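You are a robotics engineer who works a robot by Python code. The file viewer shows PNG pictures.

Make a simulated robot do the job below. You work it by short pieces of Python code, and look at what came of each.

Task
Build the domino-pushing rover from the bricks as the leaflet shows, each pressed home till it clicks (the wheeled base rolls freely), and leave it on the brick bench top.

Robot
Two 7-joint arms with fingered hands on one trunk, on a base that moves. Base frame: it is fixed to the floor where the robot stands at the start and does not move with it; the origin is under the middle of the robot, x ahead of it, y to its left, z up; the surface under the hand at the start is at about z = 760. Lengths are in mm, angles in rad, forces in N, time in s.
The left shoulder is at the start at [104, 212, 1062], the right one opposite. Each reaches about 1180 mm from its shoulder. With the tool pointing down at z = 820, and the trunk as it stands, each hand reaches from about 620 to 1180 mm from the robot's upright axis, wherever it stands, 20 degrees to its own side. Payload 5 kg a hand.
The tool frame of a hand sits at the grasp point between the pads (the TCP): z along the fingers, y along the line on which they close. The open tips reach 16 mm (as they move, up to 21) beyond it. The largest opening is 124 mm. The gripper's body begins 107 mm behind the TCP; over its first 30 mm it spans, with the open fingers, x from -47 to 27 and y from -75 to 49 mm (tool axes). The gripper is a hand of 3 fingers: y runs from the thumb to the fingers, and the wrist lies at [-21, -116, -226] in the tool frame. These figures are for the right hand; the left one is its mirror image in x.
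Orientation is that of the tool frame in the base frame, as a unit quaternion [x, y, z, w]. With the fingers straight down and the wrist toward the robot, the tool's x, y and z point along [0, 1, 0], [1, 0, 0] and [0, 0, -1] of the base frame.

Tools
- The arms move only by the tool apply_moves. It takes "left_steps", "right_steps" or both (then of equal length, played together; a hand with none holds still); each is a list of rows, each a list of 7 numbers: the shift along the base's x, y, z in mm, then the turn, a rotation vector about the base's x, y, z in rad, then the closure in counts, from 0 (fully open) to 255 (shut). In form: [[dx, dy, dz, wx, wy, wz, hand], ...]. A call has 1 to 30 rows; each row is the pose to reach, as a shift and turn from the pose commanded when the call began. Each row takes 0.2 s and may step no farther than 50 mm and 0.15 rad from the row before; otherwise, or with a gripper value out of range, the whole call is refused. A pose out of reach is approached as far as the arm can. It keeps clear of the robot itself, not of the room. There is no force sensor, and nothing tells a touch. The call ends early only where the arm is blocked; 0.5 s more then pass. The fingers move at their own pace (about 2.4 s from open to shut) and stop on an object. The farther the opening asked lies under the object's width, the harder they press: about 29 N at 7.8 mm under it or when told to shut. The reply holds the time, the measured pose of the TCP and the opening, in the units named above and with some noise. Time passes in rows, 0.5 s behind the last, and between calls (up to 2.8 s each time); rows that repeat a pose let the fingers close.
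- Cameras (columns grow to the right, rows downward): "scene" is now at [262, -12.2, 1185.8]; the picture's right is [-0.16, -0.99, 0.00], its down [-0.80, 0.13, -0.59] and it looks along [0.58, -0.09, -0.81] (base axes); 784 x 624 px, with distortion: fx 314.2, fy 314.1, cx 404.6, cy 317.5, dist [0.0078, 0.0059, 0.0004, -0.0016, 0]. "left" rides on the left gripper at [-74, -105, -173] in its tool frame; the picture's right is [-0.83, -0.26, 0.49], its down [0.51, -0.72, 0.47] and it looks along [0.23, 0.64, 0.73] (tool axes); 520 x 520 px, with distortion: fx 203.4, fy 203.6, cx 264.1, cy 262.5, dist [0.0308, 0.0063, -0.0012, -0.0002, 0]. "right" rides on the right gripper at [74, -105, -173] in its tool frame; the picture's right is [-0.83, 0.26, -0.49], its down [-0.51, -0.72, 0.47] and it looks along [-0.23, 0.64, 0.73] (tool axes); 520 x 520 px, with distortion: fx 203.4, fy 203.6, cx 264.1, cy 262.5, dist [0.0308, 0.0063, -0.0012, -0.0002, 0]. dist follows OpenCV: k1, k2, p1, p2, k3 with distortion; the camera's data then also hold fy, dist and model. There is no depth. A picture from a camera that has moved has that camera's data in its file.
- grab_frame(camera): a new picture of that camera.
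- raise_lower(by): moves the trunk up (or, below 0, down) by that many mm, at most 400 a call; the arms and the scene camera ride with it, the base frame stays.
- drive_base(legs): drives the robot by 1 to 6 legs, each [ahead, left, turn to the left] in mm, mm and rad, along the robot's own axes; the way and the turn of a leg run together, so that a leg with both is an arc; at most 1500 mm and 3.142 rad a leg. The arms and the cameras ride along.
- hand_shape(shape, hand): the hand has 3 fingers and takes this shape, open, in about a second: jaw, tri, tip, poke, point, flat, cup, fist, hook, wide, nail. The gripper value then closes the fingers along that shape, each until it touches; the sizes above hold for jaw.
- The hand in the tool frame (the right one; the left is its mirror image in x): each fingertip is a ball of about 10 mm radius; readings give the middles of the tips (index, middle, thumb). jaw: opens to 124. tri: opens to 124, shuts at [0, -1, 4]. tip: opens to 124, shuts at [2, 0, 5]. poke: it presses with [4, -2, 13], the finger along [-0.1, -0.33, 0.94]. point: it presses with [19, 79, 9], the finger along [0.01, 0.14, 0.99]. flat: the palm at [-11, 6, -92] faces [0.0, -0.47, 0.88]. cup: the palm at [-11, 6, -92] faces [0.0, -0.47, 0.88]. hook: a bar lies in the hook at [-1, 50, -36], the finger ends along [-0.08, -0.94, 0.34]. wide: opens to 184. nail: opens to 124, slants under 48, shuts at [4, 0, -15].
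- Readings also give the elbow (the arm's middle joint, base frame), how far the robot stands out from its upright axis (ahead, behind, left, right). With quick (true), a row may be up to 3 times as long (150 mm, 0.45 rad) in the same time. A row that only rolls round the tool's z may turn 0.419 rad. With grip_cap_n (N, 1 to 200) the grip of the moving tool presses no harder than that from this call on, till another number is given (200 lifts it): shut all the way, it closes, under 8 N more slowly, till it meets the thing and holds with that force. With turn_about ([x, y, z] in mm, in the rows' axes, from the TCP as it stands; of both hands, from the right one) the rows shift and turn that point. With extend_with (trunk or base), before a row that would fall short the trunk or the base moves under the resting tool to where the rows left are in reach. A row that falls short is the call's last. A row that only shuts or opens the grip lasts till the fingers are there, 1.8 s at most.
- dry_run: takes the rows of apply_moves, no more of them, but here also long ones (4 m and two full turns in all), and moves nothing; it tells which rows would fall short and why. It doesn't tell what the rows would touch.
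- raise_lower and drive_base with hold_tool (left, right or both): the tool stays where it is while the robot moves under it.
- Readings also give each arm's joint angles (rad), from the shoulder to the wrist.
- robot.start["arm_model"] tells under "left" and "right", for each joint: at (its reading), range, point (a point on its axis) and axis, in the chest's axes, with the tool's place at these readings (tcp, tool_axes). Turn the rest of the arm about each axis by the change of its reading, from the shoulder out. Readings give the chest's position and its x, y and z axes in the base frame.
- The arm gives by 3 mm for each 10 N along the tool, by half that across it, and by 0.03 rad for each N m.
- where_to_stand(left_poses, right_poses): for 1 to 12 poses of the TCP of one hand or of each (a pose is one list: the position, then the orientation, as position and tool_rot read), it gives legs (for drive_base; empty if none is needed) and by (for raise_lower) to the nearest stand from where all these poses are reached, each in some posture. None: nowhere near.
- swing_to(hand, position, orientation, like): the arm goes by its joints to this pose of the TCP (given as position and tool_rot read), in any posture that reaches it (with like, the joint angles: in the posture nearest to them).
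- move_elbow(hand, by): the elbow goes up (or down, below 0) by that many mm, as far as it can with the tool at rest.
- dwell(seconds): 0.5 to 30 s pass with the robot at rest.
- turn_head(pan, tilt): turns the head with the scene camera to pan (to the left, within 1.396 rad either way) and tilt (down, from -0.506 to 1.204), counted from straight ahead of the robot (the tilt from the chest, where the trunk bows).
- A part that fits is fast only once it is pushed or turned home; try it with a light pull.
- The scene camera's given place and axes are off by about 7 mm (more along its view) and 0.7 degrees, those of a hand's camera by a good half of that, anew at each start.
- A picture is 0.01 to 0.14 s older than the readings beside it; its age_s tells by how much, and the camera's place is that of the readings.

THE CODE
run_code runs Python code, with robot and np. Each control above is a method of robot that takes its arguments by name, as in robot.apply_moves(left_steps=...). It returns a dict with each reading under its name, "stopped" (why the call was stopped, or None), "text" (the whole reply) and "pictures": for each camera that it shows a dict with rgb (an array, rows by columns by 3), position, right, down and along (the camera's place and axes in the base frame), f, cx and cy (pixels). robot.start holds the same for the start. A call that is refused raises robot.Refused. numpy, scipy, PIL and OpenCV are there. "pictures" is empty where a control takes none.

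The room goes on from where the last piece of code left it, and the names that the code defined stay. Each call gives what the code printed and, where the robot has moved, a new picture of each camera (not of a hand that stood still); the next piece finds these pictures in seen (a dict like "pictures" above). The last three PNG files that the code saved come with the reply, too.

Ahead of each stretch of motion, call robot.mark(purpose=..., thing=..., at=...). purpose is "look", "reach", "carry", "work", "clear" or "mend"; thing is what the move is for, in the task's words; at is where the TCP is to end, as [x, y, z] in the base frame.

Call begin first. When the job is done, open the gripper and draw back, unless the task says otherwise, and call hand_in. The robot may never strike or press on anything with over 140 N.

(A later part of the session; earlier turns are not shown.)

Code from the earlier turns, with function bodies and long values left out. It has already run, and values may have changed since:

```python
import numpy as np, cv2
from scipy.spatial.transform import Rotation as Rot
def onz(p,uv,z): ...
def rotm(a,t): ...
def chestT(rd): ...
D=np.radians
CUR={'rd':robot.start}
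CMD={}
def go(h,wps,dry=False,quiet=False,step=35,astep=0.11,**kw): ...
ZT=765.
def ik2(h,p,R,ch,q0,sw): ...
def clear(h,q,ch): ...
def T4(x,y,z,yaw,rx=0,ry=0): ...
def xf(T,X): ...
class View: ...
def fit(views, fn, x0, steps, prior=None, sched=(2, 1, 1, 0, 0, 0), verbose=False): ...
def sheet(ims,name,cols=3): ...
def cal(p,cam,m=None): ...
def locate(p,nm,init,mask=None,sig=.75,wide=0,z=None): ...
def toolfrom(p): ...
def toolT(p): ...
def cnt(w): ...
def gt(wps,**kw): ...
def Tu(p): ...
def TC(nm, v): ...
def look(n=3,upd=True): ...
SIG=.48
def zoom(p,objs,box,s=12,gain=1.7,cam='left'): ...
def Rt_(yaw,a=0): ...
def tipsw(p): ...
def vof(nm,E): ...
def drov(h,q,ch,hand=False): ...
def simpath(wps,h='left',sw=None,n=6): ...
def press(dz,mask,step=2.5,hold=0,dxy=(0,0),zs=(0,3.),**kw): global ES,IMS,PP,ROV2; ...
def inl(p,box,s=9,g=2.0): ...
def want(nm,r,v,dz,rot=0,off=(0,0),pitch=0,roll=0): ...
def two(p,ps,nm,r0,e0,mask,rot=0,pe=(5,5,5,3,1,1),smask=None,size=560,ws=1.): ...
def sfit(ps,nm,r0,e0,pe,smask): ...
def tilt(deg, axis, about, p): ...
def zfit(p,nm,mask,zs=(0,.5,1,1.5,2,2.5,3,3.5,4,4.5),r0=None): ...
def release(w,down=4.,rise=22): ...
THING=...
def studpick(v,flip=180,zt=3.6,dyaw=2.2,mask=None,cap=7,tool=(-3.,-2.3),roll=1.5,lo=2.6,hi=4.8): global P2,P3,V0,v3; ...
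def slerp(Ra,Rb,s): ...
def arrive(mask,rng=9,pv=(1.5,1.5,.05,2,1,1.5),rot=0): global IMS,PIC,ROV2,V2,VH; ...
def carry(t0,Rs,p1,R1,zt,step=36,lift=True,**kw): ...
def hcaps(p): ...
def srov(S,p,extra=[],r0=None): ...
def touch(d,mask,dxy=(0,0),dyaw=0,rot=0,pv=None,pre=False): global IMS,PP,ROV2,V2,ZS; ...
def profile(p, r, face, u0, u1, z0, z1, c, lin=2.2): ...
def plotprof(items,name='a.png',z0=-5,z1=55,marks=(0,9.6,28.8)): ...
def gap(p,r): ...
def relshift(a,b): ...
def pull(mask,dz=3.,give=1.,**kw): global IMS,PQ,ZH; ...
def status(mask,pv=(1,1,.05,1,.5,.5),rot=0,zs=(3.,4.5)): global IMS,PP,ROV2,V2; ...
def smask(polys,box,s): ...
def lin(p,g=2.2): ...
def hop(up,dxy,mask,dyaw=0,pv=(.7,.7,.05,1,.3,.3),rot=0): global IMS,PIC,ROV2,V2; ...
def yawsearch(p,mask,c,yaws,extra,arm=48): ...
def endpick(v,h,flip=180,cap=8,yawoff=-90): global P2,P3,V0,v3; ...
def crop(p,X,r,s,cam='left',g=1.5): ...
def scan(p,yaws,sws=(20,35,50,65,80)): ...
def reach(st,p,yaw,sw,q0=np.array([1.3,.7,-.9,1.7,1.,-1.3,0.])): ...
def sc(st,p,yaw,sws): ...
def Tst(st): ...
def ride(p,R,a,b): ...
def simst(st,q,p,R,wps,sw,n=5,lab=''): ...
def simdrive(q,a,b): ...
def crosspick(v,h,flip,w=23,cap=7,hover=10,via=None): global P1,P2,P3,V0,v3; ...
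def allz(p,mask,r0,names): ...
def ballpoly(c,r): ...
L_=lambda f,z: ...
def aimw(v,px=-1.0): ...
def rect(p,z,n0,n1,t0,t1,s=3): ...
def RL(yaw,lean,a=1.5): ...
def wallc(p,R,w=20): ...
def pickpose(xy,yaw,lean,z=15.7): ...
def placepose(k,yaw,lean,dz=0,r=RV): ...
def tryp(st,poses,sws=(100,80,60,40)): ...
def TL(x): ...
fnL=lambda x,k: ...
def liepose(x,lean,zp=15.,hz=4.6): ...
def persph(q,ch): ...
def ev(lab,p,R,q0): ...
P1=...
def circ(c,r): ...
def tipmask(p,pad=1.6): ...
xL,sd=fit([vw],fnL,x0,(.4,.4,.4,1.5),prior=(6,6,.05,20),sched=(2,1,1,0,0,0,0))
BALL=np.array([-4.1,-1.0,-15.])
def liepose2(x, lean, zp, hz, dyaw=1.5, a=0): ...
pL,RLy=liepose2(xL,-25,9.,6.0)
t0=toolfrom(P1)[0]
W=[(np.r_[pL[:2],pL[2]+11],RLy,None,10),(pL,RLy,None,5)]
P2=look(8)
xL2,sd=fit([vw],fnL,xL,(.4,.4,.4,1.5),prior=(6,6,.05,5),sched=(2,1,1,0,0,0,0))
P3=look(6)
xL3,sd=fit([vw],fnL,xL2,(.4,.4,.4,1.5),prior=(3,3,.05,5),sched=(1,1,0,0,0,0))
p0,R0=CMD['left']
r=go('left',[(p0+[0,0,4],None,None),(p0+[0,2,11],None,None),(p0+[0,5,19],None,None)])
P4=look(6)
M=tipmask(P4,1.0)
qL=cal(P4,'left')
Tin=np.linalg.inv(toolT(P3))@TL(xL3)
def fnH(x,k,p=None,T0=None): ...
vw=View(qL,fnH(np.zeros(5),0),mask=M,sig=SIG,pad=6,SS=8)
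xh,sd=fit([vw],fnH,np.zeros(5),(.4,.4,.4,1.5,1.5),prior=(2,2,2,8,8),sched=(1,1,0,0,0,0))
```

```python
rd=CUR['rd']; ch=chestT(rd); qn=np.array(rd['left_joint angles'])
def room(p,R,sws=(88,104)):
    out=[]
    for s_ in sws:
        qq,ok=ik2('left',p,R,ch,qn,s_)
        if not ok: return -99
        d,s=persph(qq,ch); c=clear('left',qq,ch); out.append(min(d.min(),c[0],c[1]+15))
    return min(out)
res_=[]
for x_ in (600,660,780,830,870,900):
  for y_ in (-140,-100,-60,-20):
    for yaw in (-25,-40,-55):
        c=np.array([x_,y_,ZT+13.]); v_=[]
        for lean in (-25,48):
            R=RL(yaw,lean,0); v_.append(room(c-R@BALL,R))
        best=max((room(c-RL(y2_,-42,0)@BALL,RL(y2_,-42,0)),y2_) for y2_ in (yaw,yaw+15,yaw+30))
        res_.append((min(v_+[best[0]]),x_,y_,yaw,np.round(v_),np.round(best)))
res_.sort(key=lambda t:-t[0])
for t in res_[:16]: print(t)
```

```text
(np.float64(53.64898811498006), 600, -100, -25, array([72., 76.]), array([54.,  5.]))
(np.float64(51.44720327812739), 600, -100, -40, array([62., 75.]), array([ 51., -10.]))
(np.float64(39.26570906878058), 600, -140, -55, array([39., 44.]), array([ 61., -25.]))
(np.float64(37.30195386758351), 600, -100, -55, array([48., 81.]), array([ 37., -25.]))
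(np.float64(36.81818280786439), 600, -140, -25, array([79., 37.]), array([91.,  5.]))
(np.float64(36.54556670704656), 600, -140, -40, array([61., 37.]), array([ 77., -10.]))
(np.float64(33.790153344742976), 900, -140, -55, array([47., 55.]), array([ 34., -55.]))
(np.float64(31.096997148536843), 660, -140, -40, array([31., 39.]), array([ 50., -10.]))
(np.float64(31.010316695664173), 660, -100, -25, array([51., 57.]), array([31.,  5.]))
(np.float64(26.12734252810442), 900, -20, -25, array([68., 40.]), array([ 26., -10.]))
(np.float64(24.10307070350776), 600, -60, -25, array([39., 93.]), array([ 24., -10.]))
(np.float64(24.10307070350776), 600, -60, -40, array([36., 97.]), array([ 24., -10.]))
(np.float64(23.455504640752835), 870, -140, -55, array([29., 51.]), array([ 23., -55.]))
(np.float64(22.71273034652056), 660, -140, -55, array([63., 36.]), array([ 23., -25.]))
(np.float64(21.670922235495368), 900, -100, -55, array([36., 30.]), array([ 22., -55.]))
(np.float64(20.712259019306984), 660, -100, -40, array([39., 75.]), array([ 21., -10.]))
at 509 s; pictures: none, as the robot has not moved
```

```python
Tin=np.linalg.inv(toolT(P4))@fnH(xh,0)[0][1]; cin=xf(Tin,[0,0,9.6]); t4,R4=toolfrom(P4); print(cin,R4@Tin[:3,2])
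Rd=rotm([0,0,1],D(-4))@R4; cS=np.array([610,-100,ZT+7.6]); pS=cS-Rd@cin; print(pS)
W=[(t4+[-14,32,7],None,None,18),(pS*.8+t4*.2+[0,0,20],Rd,None,26),(pS+[0,0,9],Rd,None,14),(pS+[0,0,-.3],Rd,None,4)]
simpath([(w[0],w[1]) for w in W])
robot.mark(purpose='mend',thing=THING['y1'],at=[float(x) for x in pS])
r=gt(W); print(r['stopped'])
P5=look(6); M=tipmask(P5,1.0); qL=cal(P5,'left'); Tw=toolT(P5)@Tin; c=xf(Tw,[0,0,9.6]); print(c,c[2]-ZT)
x0=np.r_[c[:2],ZT+7.6,np.degrees(np.arctan2(Tw[1,2],Tw[0,2]))]
sheet(zoom(P5,[('y1',Tw)],(235,265,305,345),s=7,gain=1.3),'a.png',2)
```

```text
[-0.52 -3.81 -8.23] [-0.52 -0.85 -0.01]
[ 611.81 -104.55  758.83]
  sim [ 700.72 -193.43  785.65] True [ 1.75  0.53 -1.87  1.88  0.63 -0.61  1.5 ] sw 95 leaf/wall/bench/rover [  6. 289. 157.  56.]
  sim [ 632.39 -128.73  782.79] True [ 1.7   0.7  -1.86  2.06  0.57 -0.61  1.42] sw 94 leaf/wall/bench/rover [ 48. 296. 160.  58.]
  sim [ 611.81 -104.55  767.83] True [ 1.66  0.76 -1.87  2.1   0.52 -0.6   1.42] sw 95 leaf/wall/bench/rover [116. 322. 145.  77.]
  sim [ 611.81 -104.55  758.53] True [ 1.64  0.76 -1.87  2.08  0.5  -0.59  1.42] sw 95 leaf/wall/bench/rover [138. 334. 136.  79.]
left t 512.1 pos [ 610.7 -104.5  757.4] err [ 0.18  0.87 -0.19] yaw -30.6 rerr(deg) [ 0.01  0.04 -0.06] w 7.0 q [ 1.67  0.75 -1.91  2.08  0.49 -0.57  1.45] elb [496.2, 458.2, 1118.1] tips [[-6.8, 10.1, -13.2], [11.8, -3.3, -67.4], [-3.4, -20.7, -17.0]]
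None
  true [ 610.43 -104.58  757.26] yaw -30.72 tilt [-12.38 -21.16] cmd-true [ 0.09 -0.8   0.32]
[ 608.68 -100.    764.91] 6.036621729041826
at 512 s; pictures: scene, left, a.png
```

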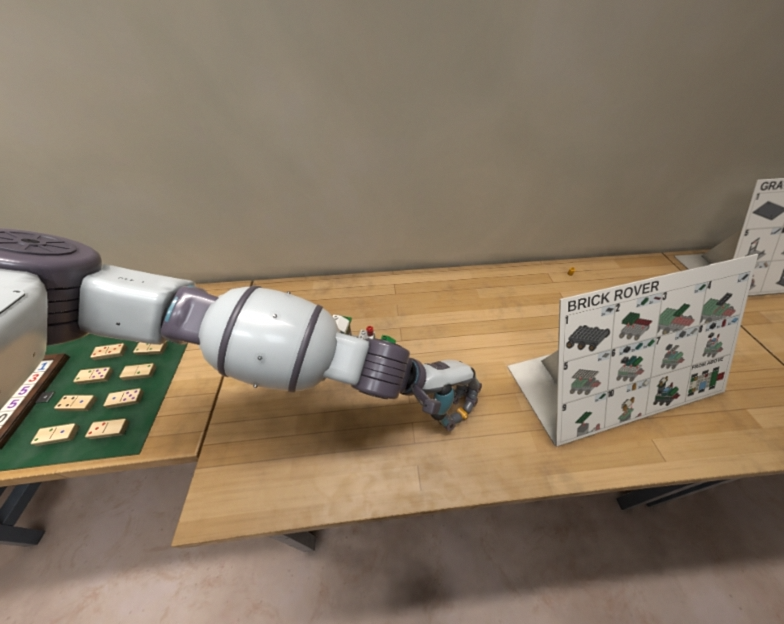

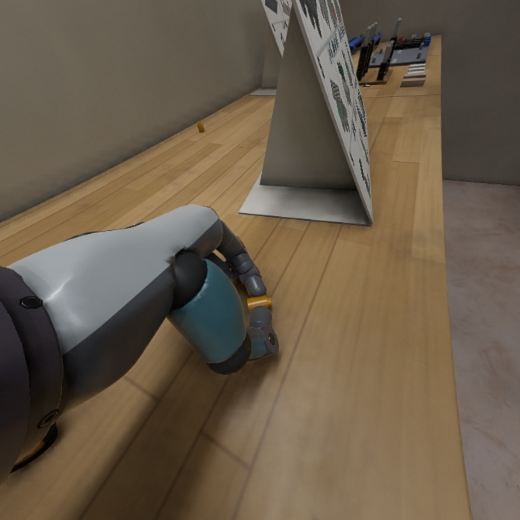

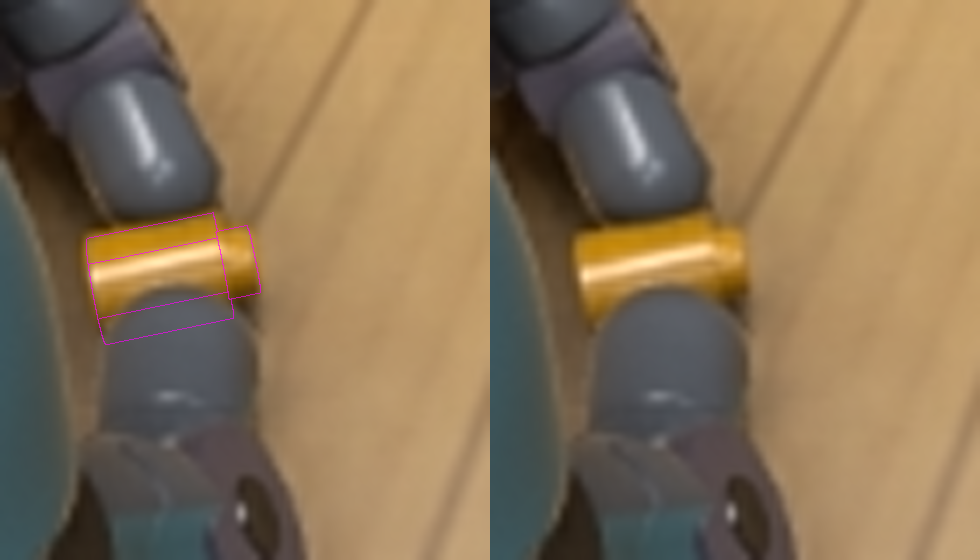

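```python
r=go('left',[(None,None,cnt(29))])
P6=look(6); M=tipmask(P6); qL=cal(P6,'left')
vw=View(qL,fnL(x0,0),mask=M,sig=SIG,pad=9,SS=8)
xL,sd=fit([vw],fnL,x0,(.4,.4,.4,1.5),prior=(6,6,.05,10),sched=(2,1,1,0,0,0,0)); print(xL,sd)
print(xf(np.linalg.inv(T4(xL[0],xL[1],xL[2],D(xL[3]))),tipsw(P6)))
sheet(zoom(P6,fnL(xL,0),(235,265,305,345),s=7,gain=1.3),'a.png',2)
```

```text
left t 513.7 pos [ 610.8 -104.6  757.5] err [ 0.28  0.77 -0.09] yaw -30.6 rerr(deg) [ 0.01  0.04 -0.06] w 29.9 q [ 1.67  0.75 -1.91  2.08  0.49 -0.57  1.45] elb [496.2, 458.2, 1118.1] tips [[-3.7, 23.5, -14.2], [12.7, -4.0, -56.4], [-2.2, -26.3, -15.7]]
  true [ 610.79 -104.21  757.22] yaw -30.68 tilt [-12.34 -21.13] cmd-true [-0.28 -1.16  0.37]
[ 606.33  -97.65  766.48 -123.97] [0.12 0.14 0.05 0.78]
[[ -1.11  30.63   5.24]
 [ -0.25 -19.21   5.8 ]]
at 514 s; pictures: scene, left, a.png
```

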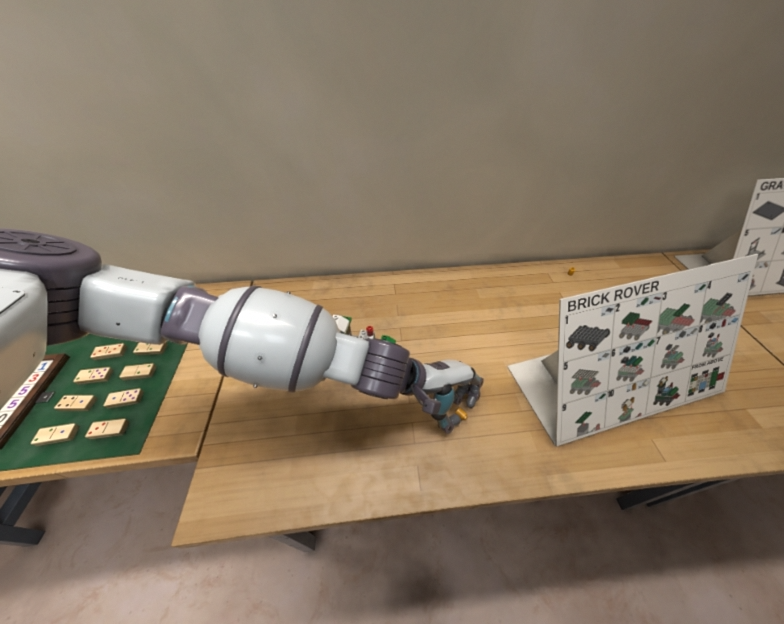

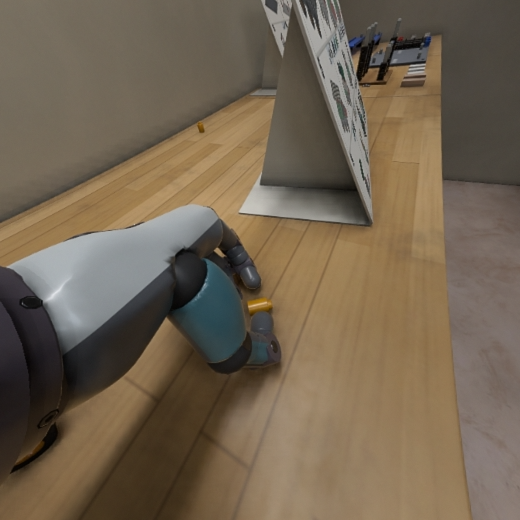

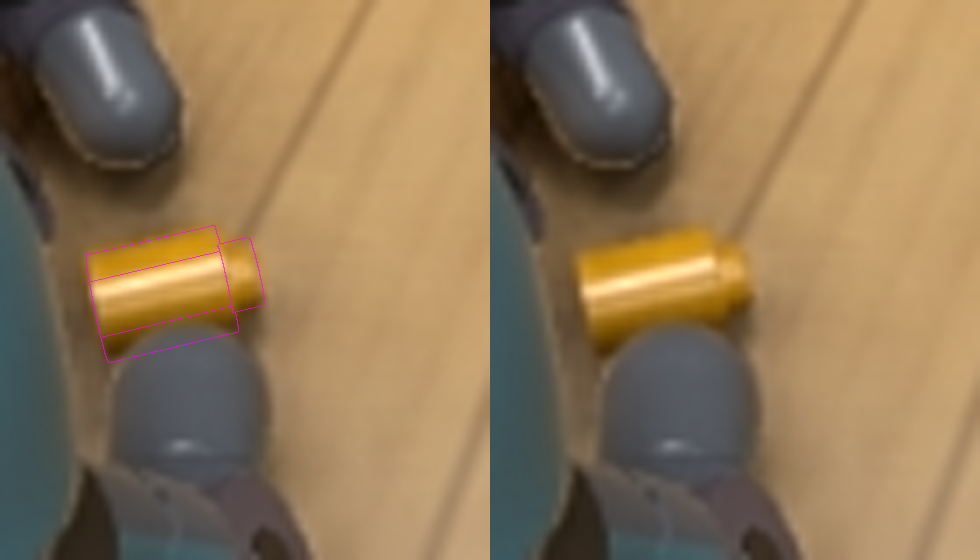

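```python
BALL=np.array([-3.6,-1.2,-15.])
def swing(x,leans,zps,hzs,lat=None,dyaw=0):
    out=[]
    for i,(l,zp,hz) in enumerate(zip(leans,zps,hzs)):
        p_,R_=liepose2(x,l,zp,hz,dyaw); 
        if lat is not None: p_=p_+R_[:,1]*lat[i]
        out.append((p_,R_,None,20))
    return out
ls=np.array([-24,-19,-13,-7,-1,5,11,17,23,29,35,40,45.]); f_=(ls+25)/70
W=swing(xL,ls,9+7*f_,np.interp(f_,[0,.15,.9,1],[7.5,10,10,8.8]),lat=np.interp(f_,[0,.2,1],[2.5,0,0]))
simpath([(W[i][0],W[i][1]) for i in (0,4,8,12)])
r=gt(W,dry=True); print(r['text'][:40])
if 'every row is in reach' in r['text'][:60]:
    robot.mark(purpose='mend',thing=THING['y1'],at=[float(x) for x in W[-1][0]])
    r=gt(W); print(r['stopped'])
    P1=look(6); M=tipmask(P1); qL=cal(P1,'left')
    vw=View(qL,fnL(xL,0),mask=M,sig=SIG,pad=9,SS=8)
    xL2,sd=fit([vw],fnL,xL,(.4,.4,.4,1.5),prior=(6,6,.05,10),sched=(2,1,1,0,0,0,0)); print(xL2,sd)
    print(xf(np.linalg.inv(T4(xL2[0],xL2[1],xL2[2],D(xL2[3]))),tipsw(P1)))
    sheet(zoom(P1,fnL(xL2,0),(235,265,305,375),s=7,gain=1.3),'a.png',2)
```

```text
sim [ 607.96 -101.53  759.05] True [ 1.68  0.75 -1.9   2.08  0.57 -0.56  1.33] sw 96 leaf/wall/bench/rover [137. 324. 136.  79.]
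  sim [608.18 -97.04 761.41] True [ 1.76  0.61 -1.97  2.17  0.39 -1.03  1.38] sw 96 leaf/wall/bench/rover [112. 302. 147.  83.]
  sim [610.1  -94.19 764.07] True [ 1.79  0.4  -2.06  2.18  0.32 -1.49  1.34] sw 97 leaf/wall/bench/rover [ 88. 287. 163. 107.]
  sim [611.1  -92.72 767.21] True [ 1.76  0.2  -2.13  2.1   0.27 -1.85  1.24] sw 97 leaf/wall/bench/rover [ 72. 287. 125. 135.]
13 every row is in reach
left fingertips at the last pose, as now bent (base frame): [[625.0, -117.0, 775.0], [591.0, -117.0, 817.0], [583.0, -89.0, 778.0]]
every row is in reach
left fingertips at
left t 516.8 pos [611.4 -93.1 768.6] err [0.58 0.78 1.02] yaw -33.9 rerr(deg) [ 0.1  -0.03 -0.1 ] w 29.3 q [ 1.76  0.2  -2.13  2.09  0.27 -1.85  1.24] elb [605.0, 220.0, 1117.2] tips [[-3.7, 23.5, -14.2], [12.7, -4.0, -56.4], [-3.1, -25.3, -16.2]]
None
  true [611.82 -92.84 768.29] yaw -33.86 tilt [22.61 33.7 ] cmd-true [-1.01 -1.05 -0.71]
[ 609.18  -95.    766.47 -119.45] [0.21 0.17 0.05 1.07]
[[ 11.25  23.7    9.23]
 [  8.49 -25.03  11.07]]
at 517 s; pictures: scene, left, a.png
```

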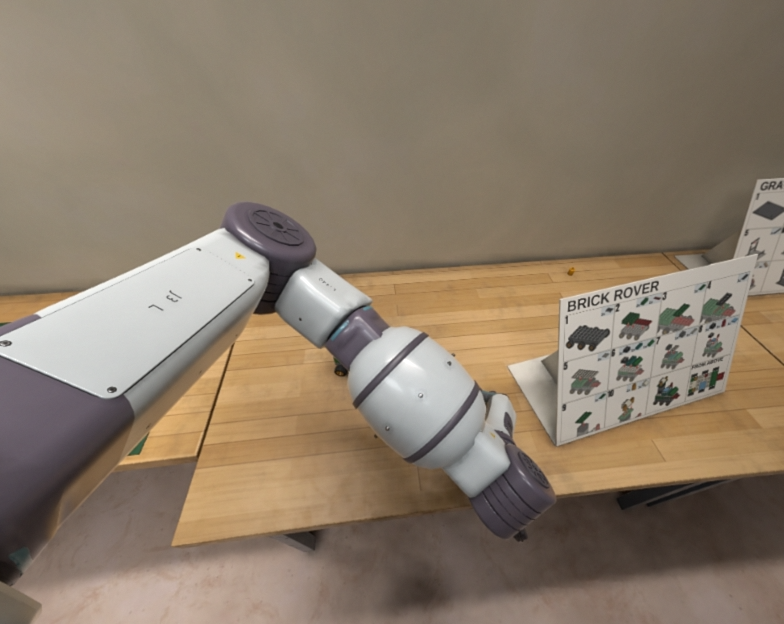

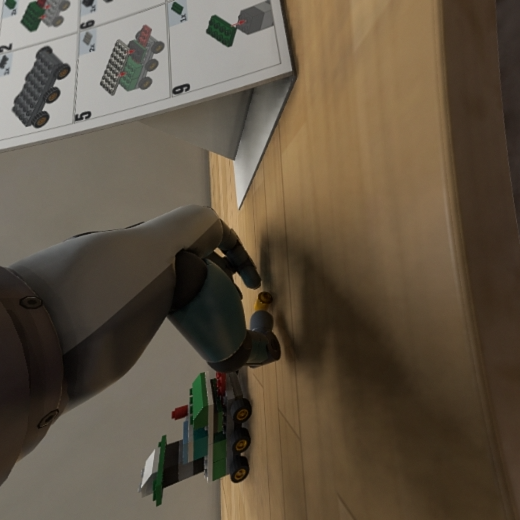

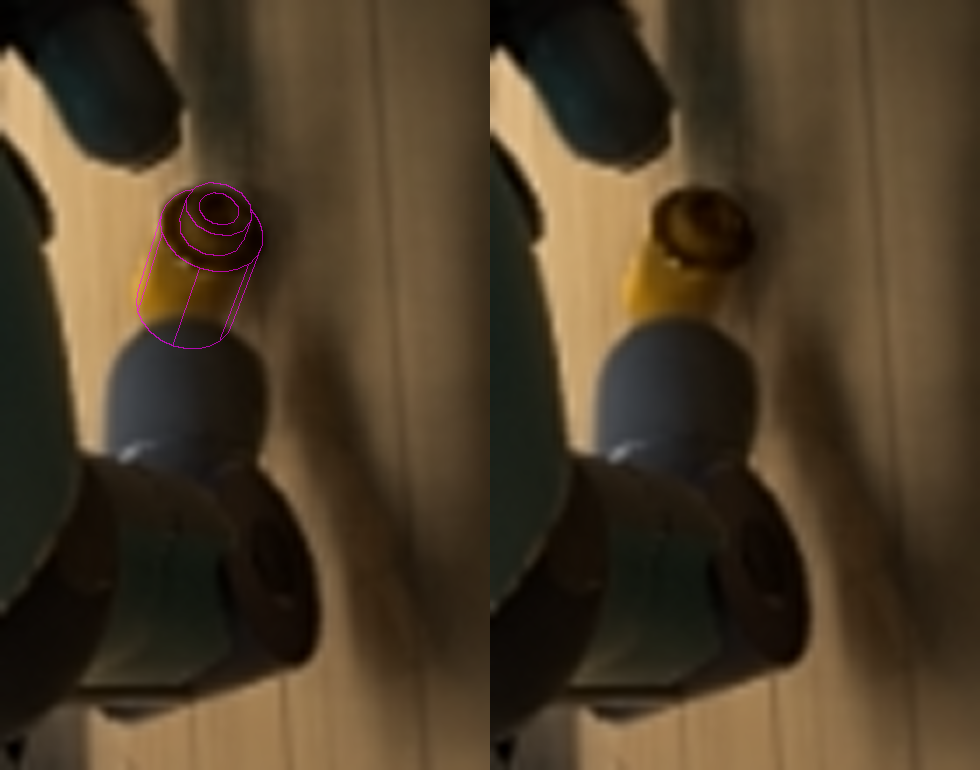

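```python
p0,R0=CMD['left']; ua=np.array([np.cos(D(-123)),np.sin(D(-123)),0])
r=go('left',[(p0-ua*1.3+[0,0,-3.3],None,None,1.7),(None,None,None)])
P2=look(8); M=tipmask(P2); qL=cal(P2,'left')
vw=View(qL,fnL(xL2,0),mask=M,sig=SIG,pad=9,SS=8)
xL3,sd=fit([vw],fnL,xL2,(.4,.4,.4,1.5),prior=(6,6,.05,10),sched=(2,1,1,0,0,0,0)); print(xL3,sd)
print(xf(np.linalg.inv(T4(xL3[0],xL3[1],xL3[2],D(xL3[3]))),tipsw(P2)))
xL4,sd=fit([vw],fnL,xL3,(.4,.4,.4,1.5),prior=(6,6,3,10),sched=(1,0,0,0,0,0)); print(xL4,sd)
print(xf(np.linalg.inv(T4(xL4[0],xL4[1],xL4[2],D(xL4[3]))),tipsw(P2)))
sheet(zoom(P2,fnL(xL3,0),(235,265,305,375),s=7,gain=1.8),'a.png',2)
```

```text
left t 517.6 pos [612.2 -92.3 765.8] err [0.67 0.49 1.52] yaw -33.8 rerr(deg) [0.06 0.18 0.07] w 29.3 q [ 1.76  0.2  -2.14  2.09  0.27 -1.84  1.24] elb [599.9, 219.8, 1116.7] tips [[-3.7, 23.5, -14.2], [12.7, -4.0, -56.4], [-3.1, -25.3, -16.2]]
  true [612.51 -91.69 765.03] yaw -33.76 tilt [22.47 33.75] cmd-true [-0.98 -1.1  -0.75]
[ 610.14  -95.42  766.46 -123.67] [0.24 0.14 0.05 0.88]
[[  8.28  23.4    5.94]
 [  9.2  -25.4    7.87]]
[ 610.65  -95.19  766.27 -123.57] [0.7  0.35 0.28 0.94]
[[  8.8   23.09   6.14]
 [  9.63 -25.71   8.06]]
at 518 s; pictures: scene, left, a.png
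```

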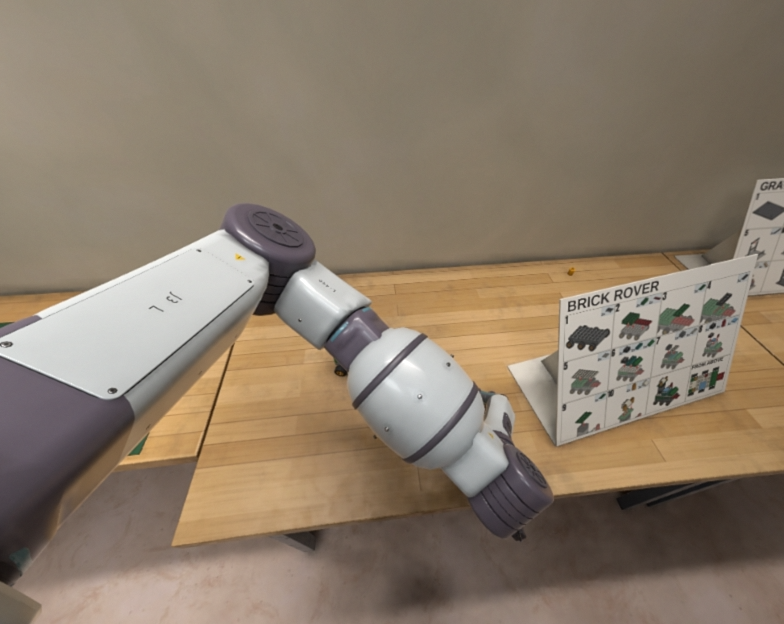

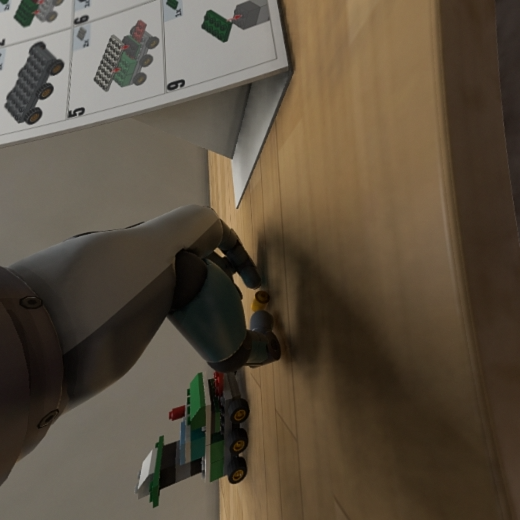

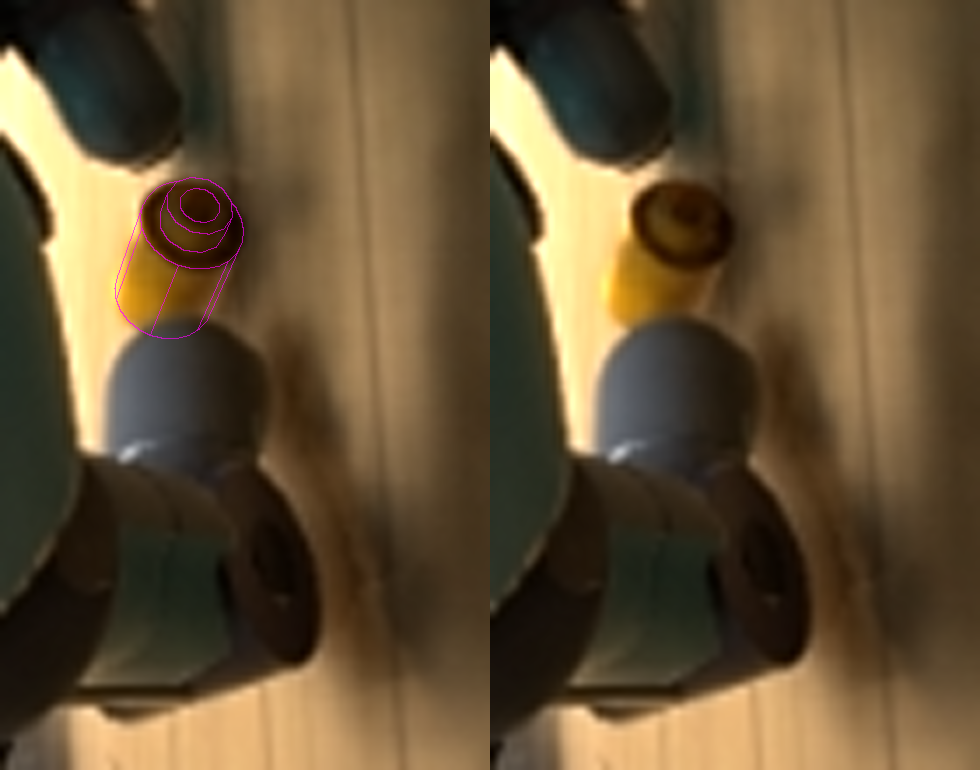

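```python
p0,R0=CMD['left']
r=go('left',[(p0-ua*3.0+[0,0,-.5],None,None,3.1),(None,None,255),(None,None,None),(None,None,None)],grip_cap_n=4.5)
P3=look(8); M=tipmask(P3,1.2); qL=cal(P3,'left')
vw=View(qL,fnL(xL3,0),mask=M,sig=SIG,pad=9,SS=8)
xL4,sd=fit([vw],fnL,xL3,(.4,.4,.4,1.5),prior=(3,3,.05,6),sched=(1,1,0,0,0,0)); print(xL4,sd)
print(xf(np.linalg.inv(T4(xL4[0],xL4[1],xL4[2],D(xL4[3]))),tipsw(P3)))
sheet(zoom(P3,fnL(xL4,0),(235,265,305,375),s=7,gain=1.8),'a.png',2)
```

```text
left t 519.7 pos [614.8 -90.1 764.1] err [1.64 0.18 0.32] yaw -33.7 rerr(deg) [-0.08  0.11  0.13] w 8.7 q [ 1.76  0.21 -2.14  2.09  0.26 -1.84  1.24] elb [603.9, 223.3, 1117.3] tips [[-6.3, 13.0, -14.0], [11.9, -4.9, -66.5], [-2.7, -18.1, -17.1]]
  true [614.54 -89.77 764.06] yaw -33.79 tilt [22.51 33.66] cmd-true [-1.38 -0.51 -0.28]
[ 607.54  -95.62  766.46 -122.71] [0.39 0.27 0.05 1.74]
[[  5.89  15.46   3.05]
 [  4.94 -15.63   7.8 ]]
at 520 s; pictures: scene, left, a.png
```

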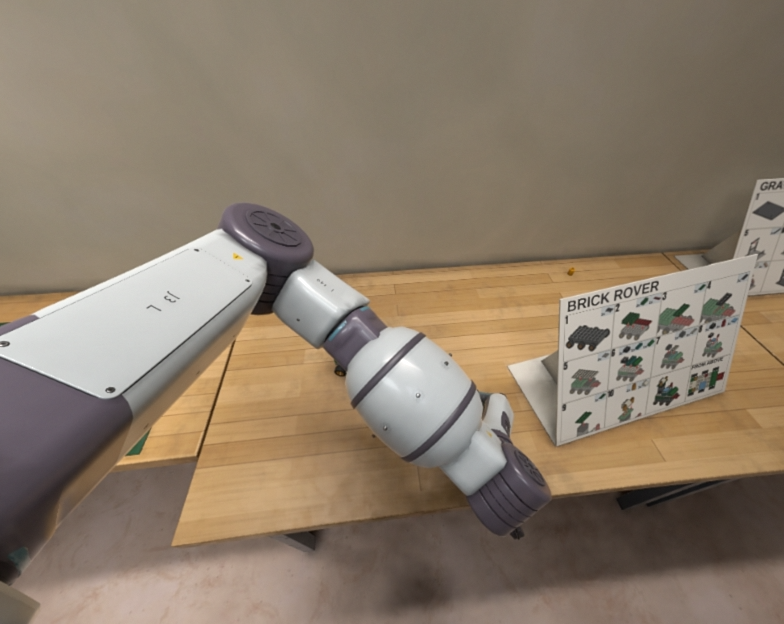

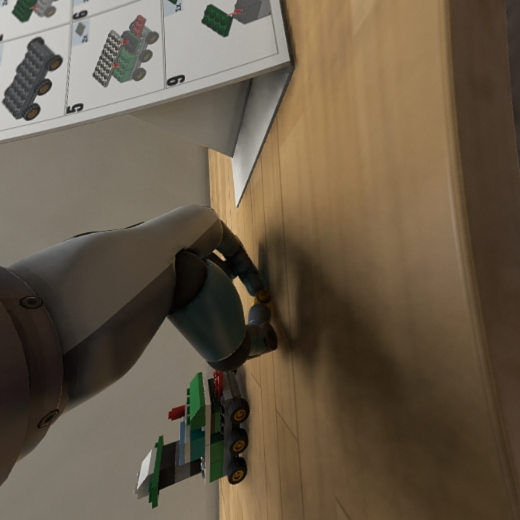

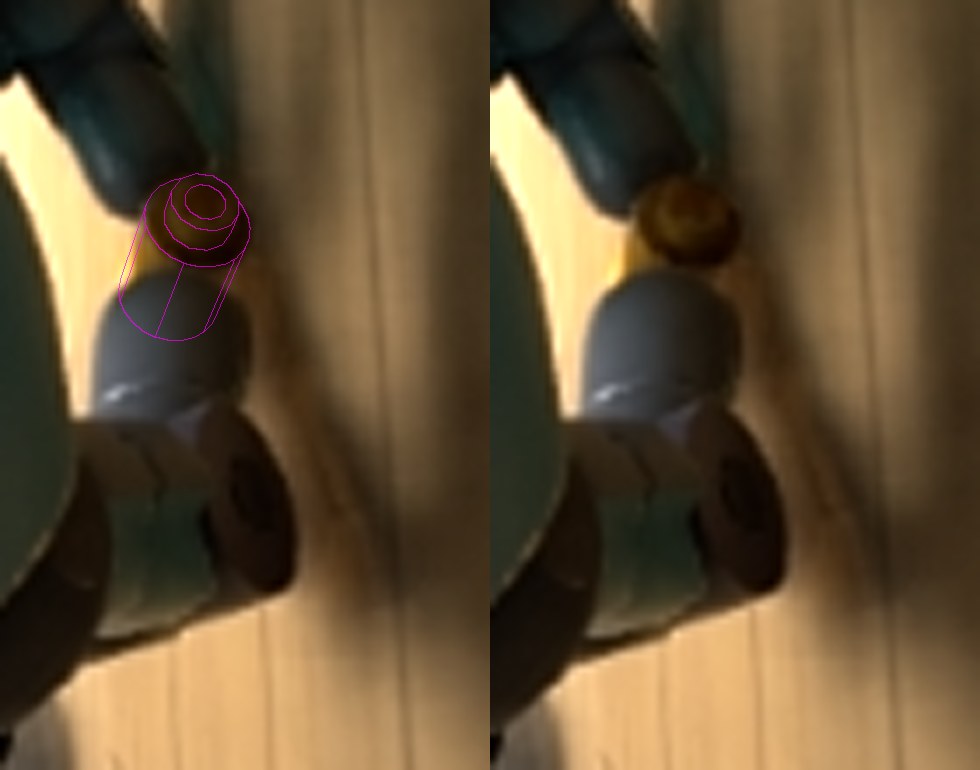

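```python
Tin=np.linalg.inv(toolT(P3))@TL(xL4); cin=xf(Tin,[0,0,9.6]); t3,R3=toolfrom(P3)
Rf=RL(-8,-42,0); ax=Rf@Tin[:3,2]; print('axis',ax,cin)
W=[]; c0=np.r_[xL4[:2],ZT]
for f in np.linspace(0,1,17)[1:]:
    g=np.clip((f-.06)/.94,0,1); R_=RL(-33.8+25.8*g,45-87*g,0); h=np.interp(f,[0,.06,.2,.8,1],[7.6,12,20,20,14.6]); W.append((c0+[0,0,h]-R_@cin,R_,None,20))
simpath([(W[i][0],W[i][1]) for i in (0,5,10,15)])
r=gt(W,dry=True); print(r['text'][:40])
if 'every row is in reach' in r['text'][:60]:
    robot.mark(purpose='mend',thing=THING['y1'],at=[float(x) for x in W[-1][0]-[0,0,5]])
    r=gt(W); print(r['stopped'])
    P4=look(6); M=tipmask(P4,1.0); qL=cal(P4,'left')
    sheet(zoom(P4,[('y1',toolT(P4)@Tin)],(235,265,305,375),s=7,gain=1.4),'a.png',2)
```

```text
axis [ 0.01 -0.05  1.  ] [-4.5  -2.57 -7.88]
  sim [614.53 -89.77 768.59] True [ 1.76  0.21 -2.13  2.1   0.27 -1.84  1.24] sw 97 leaf/wall/bench/rover [ 74. 298. 122. 143.]
  sim [612.62 -90.84 772.52] True [ 1.79  0.44 -2.01  2.18  0.39 -1.47  1.47] sw 96 leaf/wall/bench/rover [ 77. 286. 138. 128.]
  sim [610.74 -93.86 770.18] True [ 1.74  0.66 -1.97  2.2   0.33 -1.03  1.76] sw 96 leaf/wall/bench/rover [107. 286. 168. 109.]
  sim [609.81 -97.89 764.6 ] True [ 1.6   0.82 -1.96  2.14 -0.08 -0.61  2.3 ] sw 97 leaf/wall/bench/rover [150. 313. 101. 100.]
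16 every row is in reach
left fingertips at the last pose, as now bent (base frame): [[623.0, -95.0, 779.0], [613.0, -45.0, 806.0], [593.0, -86.0, 779.0]]
every row is in reach
left fingertips at
left t 523.4 pos [610.6 -97.8 765. ] err [2.17 0.59 0.68] yaw -8.3 rerr(deg) [ 0.04  0.15 -0.21] w 8.3 q [ 1.31  0.86 -1.61  2.14  0.13 -0.62  1.92] elb [405.9, 495.4, 1034.5] tips [[-6.7, 11.6, -13.8], [12.0, -4.4, -68.1], [-2.8, -17.8, -17.0]]
None
  true [610.48 -97.81 764.82] yaw -8.23 tilt [ -5.5  -37.87] cmd-true [-2.05 -0.59 -0.5 ]
at 523 s; pictures: scene, left, a.png
```

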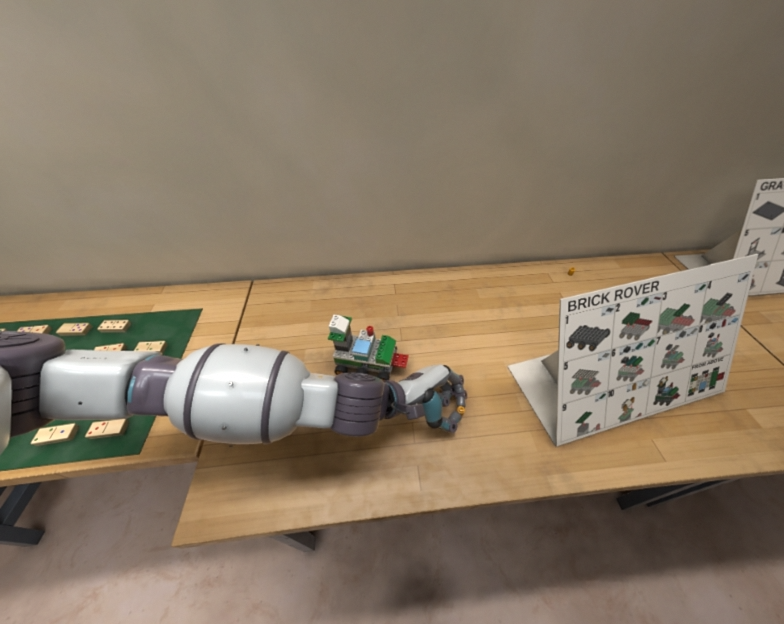

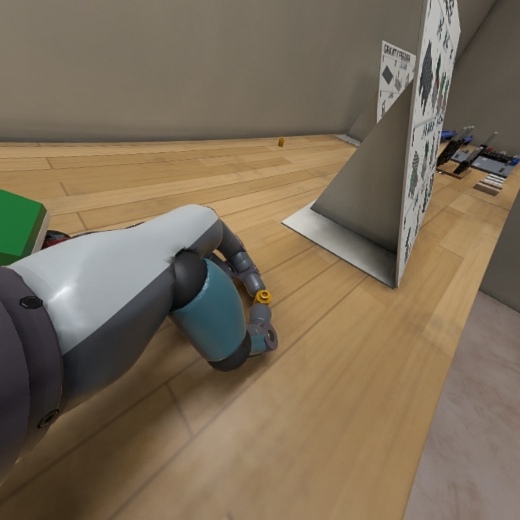

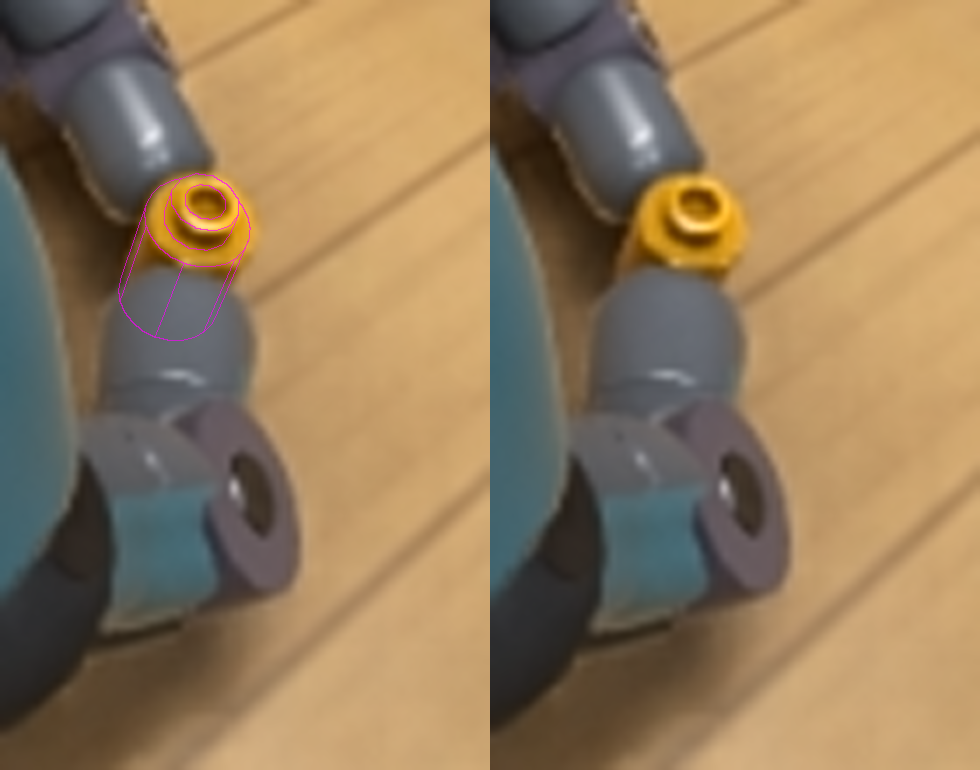

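```python
rd=CUR['rd']; d,s=persph(np.array(rd['left_joint angles']),chestT(rd)); print(np.round(d))
Tw=toolT(P4)@Tin; print('bottom',Tw[:3,3]-[0,0,ZT],Tw[:3,2])
p0,R0=CMD['left']; dz=Tw[2,3]-ZT+.2
r=go('left',[(p0-[0,0,dz],None,None,2.0),(None,None,None),(None,None,cnt(27))])
P5=look(6); M=tipmask(P5)
v5,sd,vw,ob=locate(cal(P5,'left'),'y1',np.r_[Tw[:2,3],0],mask=M,sig=SIG); print(v5,sd)
print(xf(np.linalg.inv(T4(v5[0],v5[1],ZT,D(-8))),tipsw(P5)))
sheet(zoom(P5,ob,(235,265,305,375),s=7,gain=1.4),'a.png',2)
```

```text
[465. 401. 362. 354.  99. 111. 108. 222. 287. 127. 151.  85.  50. 133.
  85.  40.  62. 173. 172.]
bottom [608.11 -95.     5.23] [ 0.01 -0.06  1.  ]
left t 525.6 pos [608.7 -97.1 759.6] err [0.27 1.29 0.71] yaw -8.0 rerr(deg) [0.22 0.23 0.02] w 26.9 q [ 1.29  0.86 -1.6   2.13  0.12 -0.61  1.92] elb [403.6, 491.8, 1030.9] tips [[-4.7, 22.9, -15.9], [11.9, -4.0, -57.9], [-3.0, -24.0, -15.8]]
  true [609.15 -97.   759.43] yaw -8.07 tilt [ -5.44 -37.81] cmd-true [-0.72 -1.39 -0.55]
[606.24 -95.76 -10.6 ] [0.05 0.05 1.67]
[[ 25.99   6.25  15.49]
 [-20.91   7.51  14.38]]
at 526 s; pictures: scene, left, a.png
```

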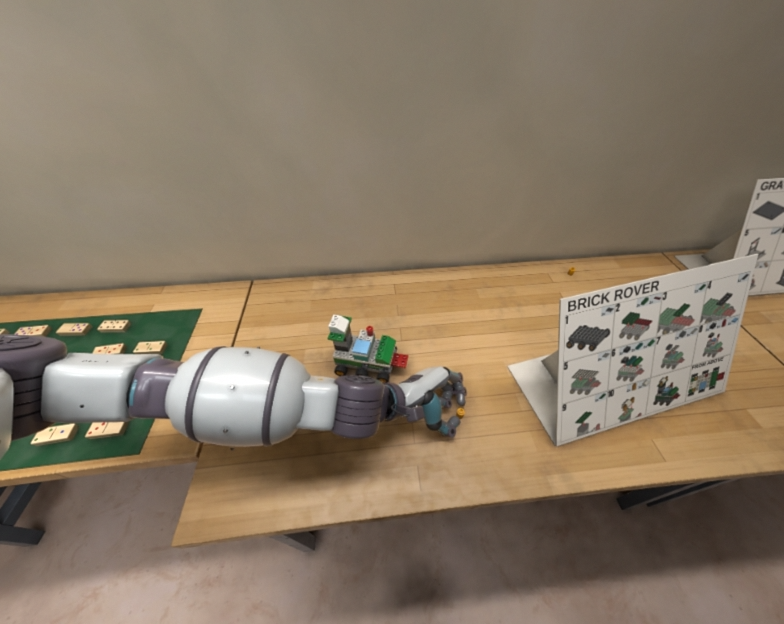

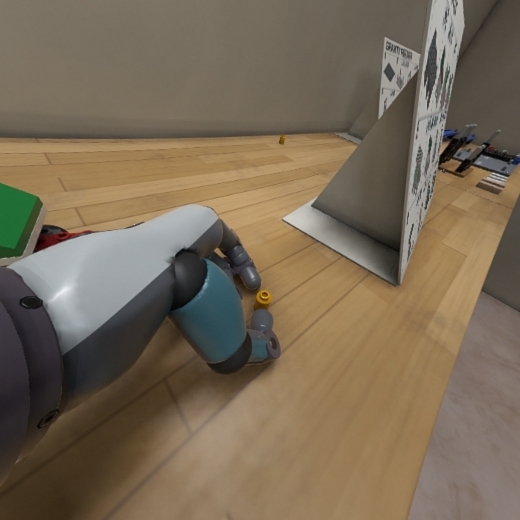

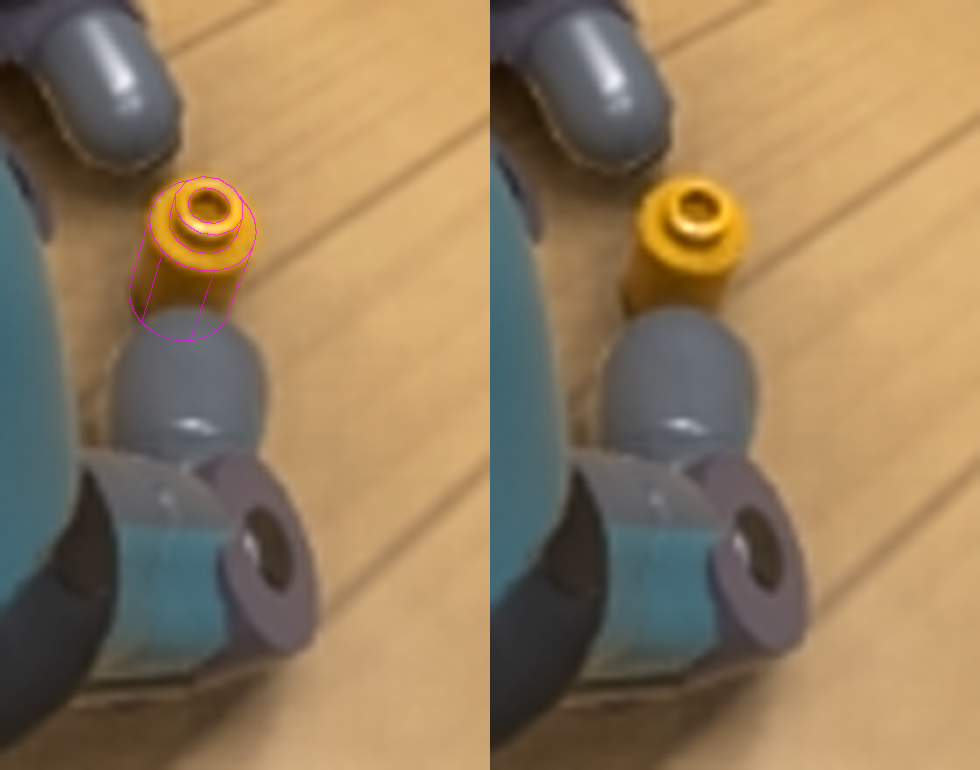

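```python
PIN=np.array([-3.0,-1.0,-3.7]); t5,R5=toolfrom(P5); c5=t5+R5@PIN
W=[]
for f in np.linspace(0,1,9)[1:]:
    R_=RL(-8+8*f,-42*(1-f),1.5*f); c=np.r_[c5[:2]+(v5[:2]-c5[:2])*min(1,1.4*f),np.interp(f,[0,.5,.85,1],[c5[2],ZT+15,ZT+17,ZT+15.9])]
    W.append((c-R_@PIN,R_,cnt(21) if f>.7 else None,20))
robot.mark(purpose='mend',thing=THING['y1'],at=[float(x) for x in W[-1][0]])
r=gt(W); print(r['stopped'])
P2=look(8); M=tipmask(P2)
v2,sd,vw,ob=locate(cal(P2,'left'),'y1',v5,mask=M,sig=SIG); print(v2,sd)
print(xf(np.linalg.inv(T4(v2[0],v2[1],ZT,0)),tipsw(P2)), xf(np.linalg.inv(toolT(P2)),np.r_[v2[:2],ZT+15.2]))
sheet(zoom(P2,ob,(235,265,305,345),s=7,gain=1.4),'a.png',2)
```

```text
left t 527.8 pos [608.8 -93.1 770.7] err [2.18 1.06 0.14] yaw 0.2 rerr(deg) [0.18 0.08 0.16] w 21.3 q [ 1.5   0.53 -1.73  2.19  0.3  -1.61  1.73] elb [521.9, 368.4, 1041.2] tips [[-4.8, 19.7, -14.9], [12.9, -5.4, -56.8], [-3.3, -22.6, -17.0]]
None
  true [608.7  -93.05 770.56] yaw 0.15 tilt [ 1.58 -0.05] cmd-true [-2.09 -1.1  -0.01]
[607.36 -95.26 -14.16] [0.14 0.12 3.28]
[[ 20.63  -2.53  27.13]
 [-21.71  -1.14  28.06]] [-2.2  -1.25 -3.54]
at 528 s; pictures: scene, left, a.png
```

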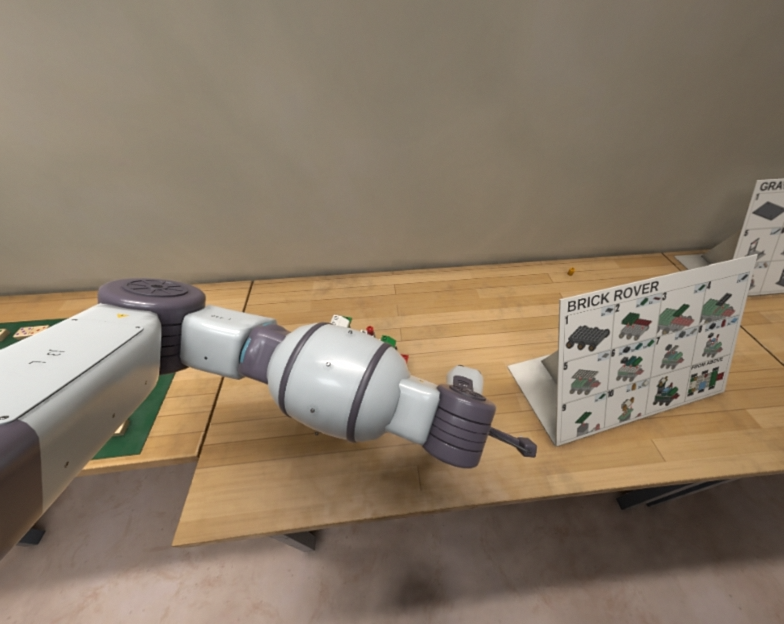

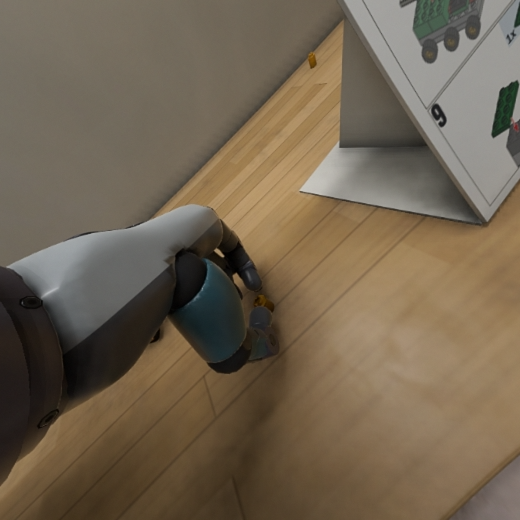

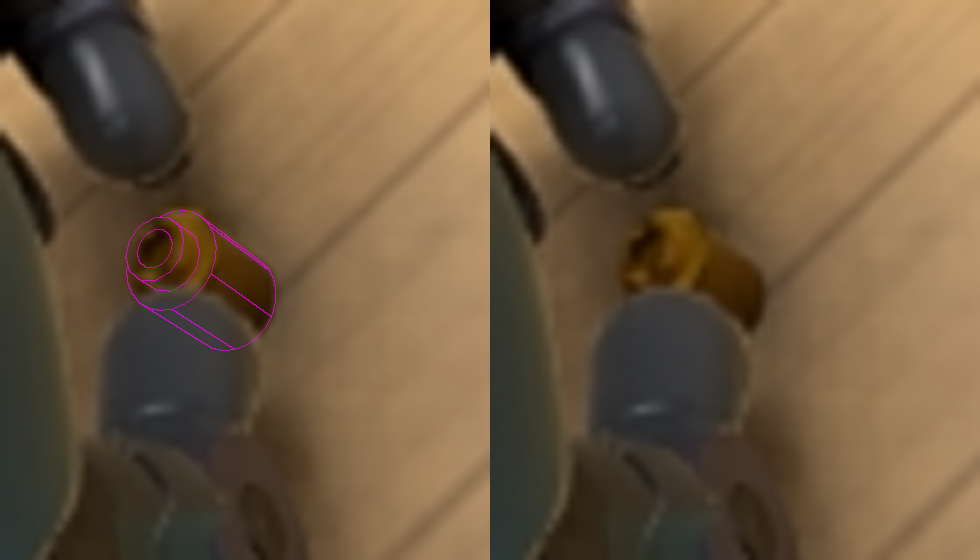

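```python
p0,R0=CMD['left']
r=go('left',[(p0+[0,.7,-.6],None,None),(None,None,255),(None,None,None),(None,None,None)],grip_cap_n=4.5)
P3=look(8); M=tipmask(P3,1.2)
v3,sd,vw,ob=locate(cal(P3,'left'),'y1',v2,mask=M,sig=SIG); print(v3,sd)
print(xf(np.linalg.inv(T4(v3[0],v3[1],ZT,0)),tipsw(P3)))
V0=vof('y1',np.linalg.inv(Tu(P3))@T4(v3[0],v3[1],ZT,D(-117))); print('V0',V0)
ims=zoom(P3,ob,(235,265,305,345),s=7,gain=1.6)
p0,R0=CMD['left']
r=go('left',[(p0+[0,0,15],None,None,5)])
P4=look(8); M4=tipmask(P4,1.2)
ims+=zoom(P4,[('y1',Tu(P4)@TC('y1',V0))],(235,265,305,345),s=7,gain=1.6)
sheet(ims,'a.png',4)
```

```text
left t 529.6 pos [607.5 -92.3 771. ] err [0.88 1.16 1.04] yaw 0.2 rerr(deg) [0.18 0.08 0.16] w 7.6 q [ 1.5   0.53 -1.73  2.2   0.3  -1.61  1.73] elb [525.2, 368.3, 1043.2] tips [[-5.9, 12.8, -14.3], [12.5, -4.5, -64.8], [-3.0, -16.3, -16.8]]
  true [607.91 -92.43 770.96] yaw 0.15 tilt [ 1.67 -0.08] cmd-true [-1.29 -1.02 -1.  ]
[605.76 -95.76 -10.5 ] [0.17 0.12 2.84]
[[ 14.54  -2.53  26.76]
 [-14.63   0.3   28.4 ]]
V0 [  -2.23   -3.31  -12.02 -117.14    0.08    1.67]
left t 530.5 pos [607.7 -92.4 786.3] err [1.08 1.06 1.34] yaw 0.2 rerr(deg) [ 0.1  -0.    0.16] w 7.8 q [ 1.51  0.53 -1.71  2.21  0.32 -1.64  1.72] elb [522.7, 367.4, 1046.5] tips [[-5.9, 12.8, -14.3], [13.2, -3.7, -67.9], [-2.5, -17.8, -15.8]]
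  true [608.32 -92.53 786.2 ] yaw 0.14 tilt [ 1.7  -0.08] cmd-true [-1.7  -0.93 -1.24]
at 531 s; pictures: scene, left, a.png
```

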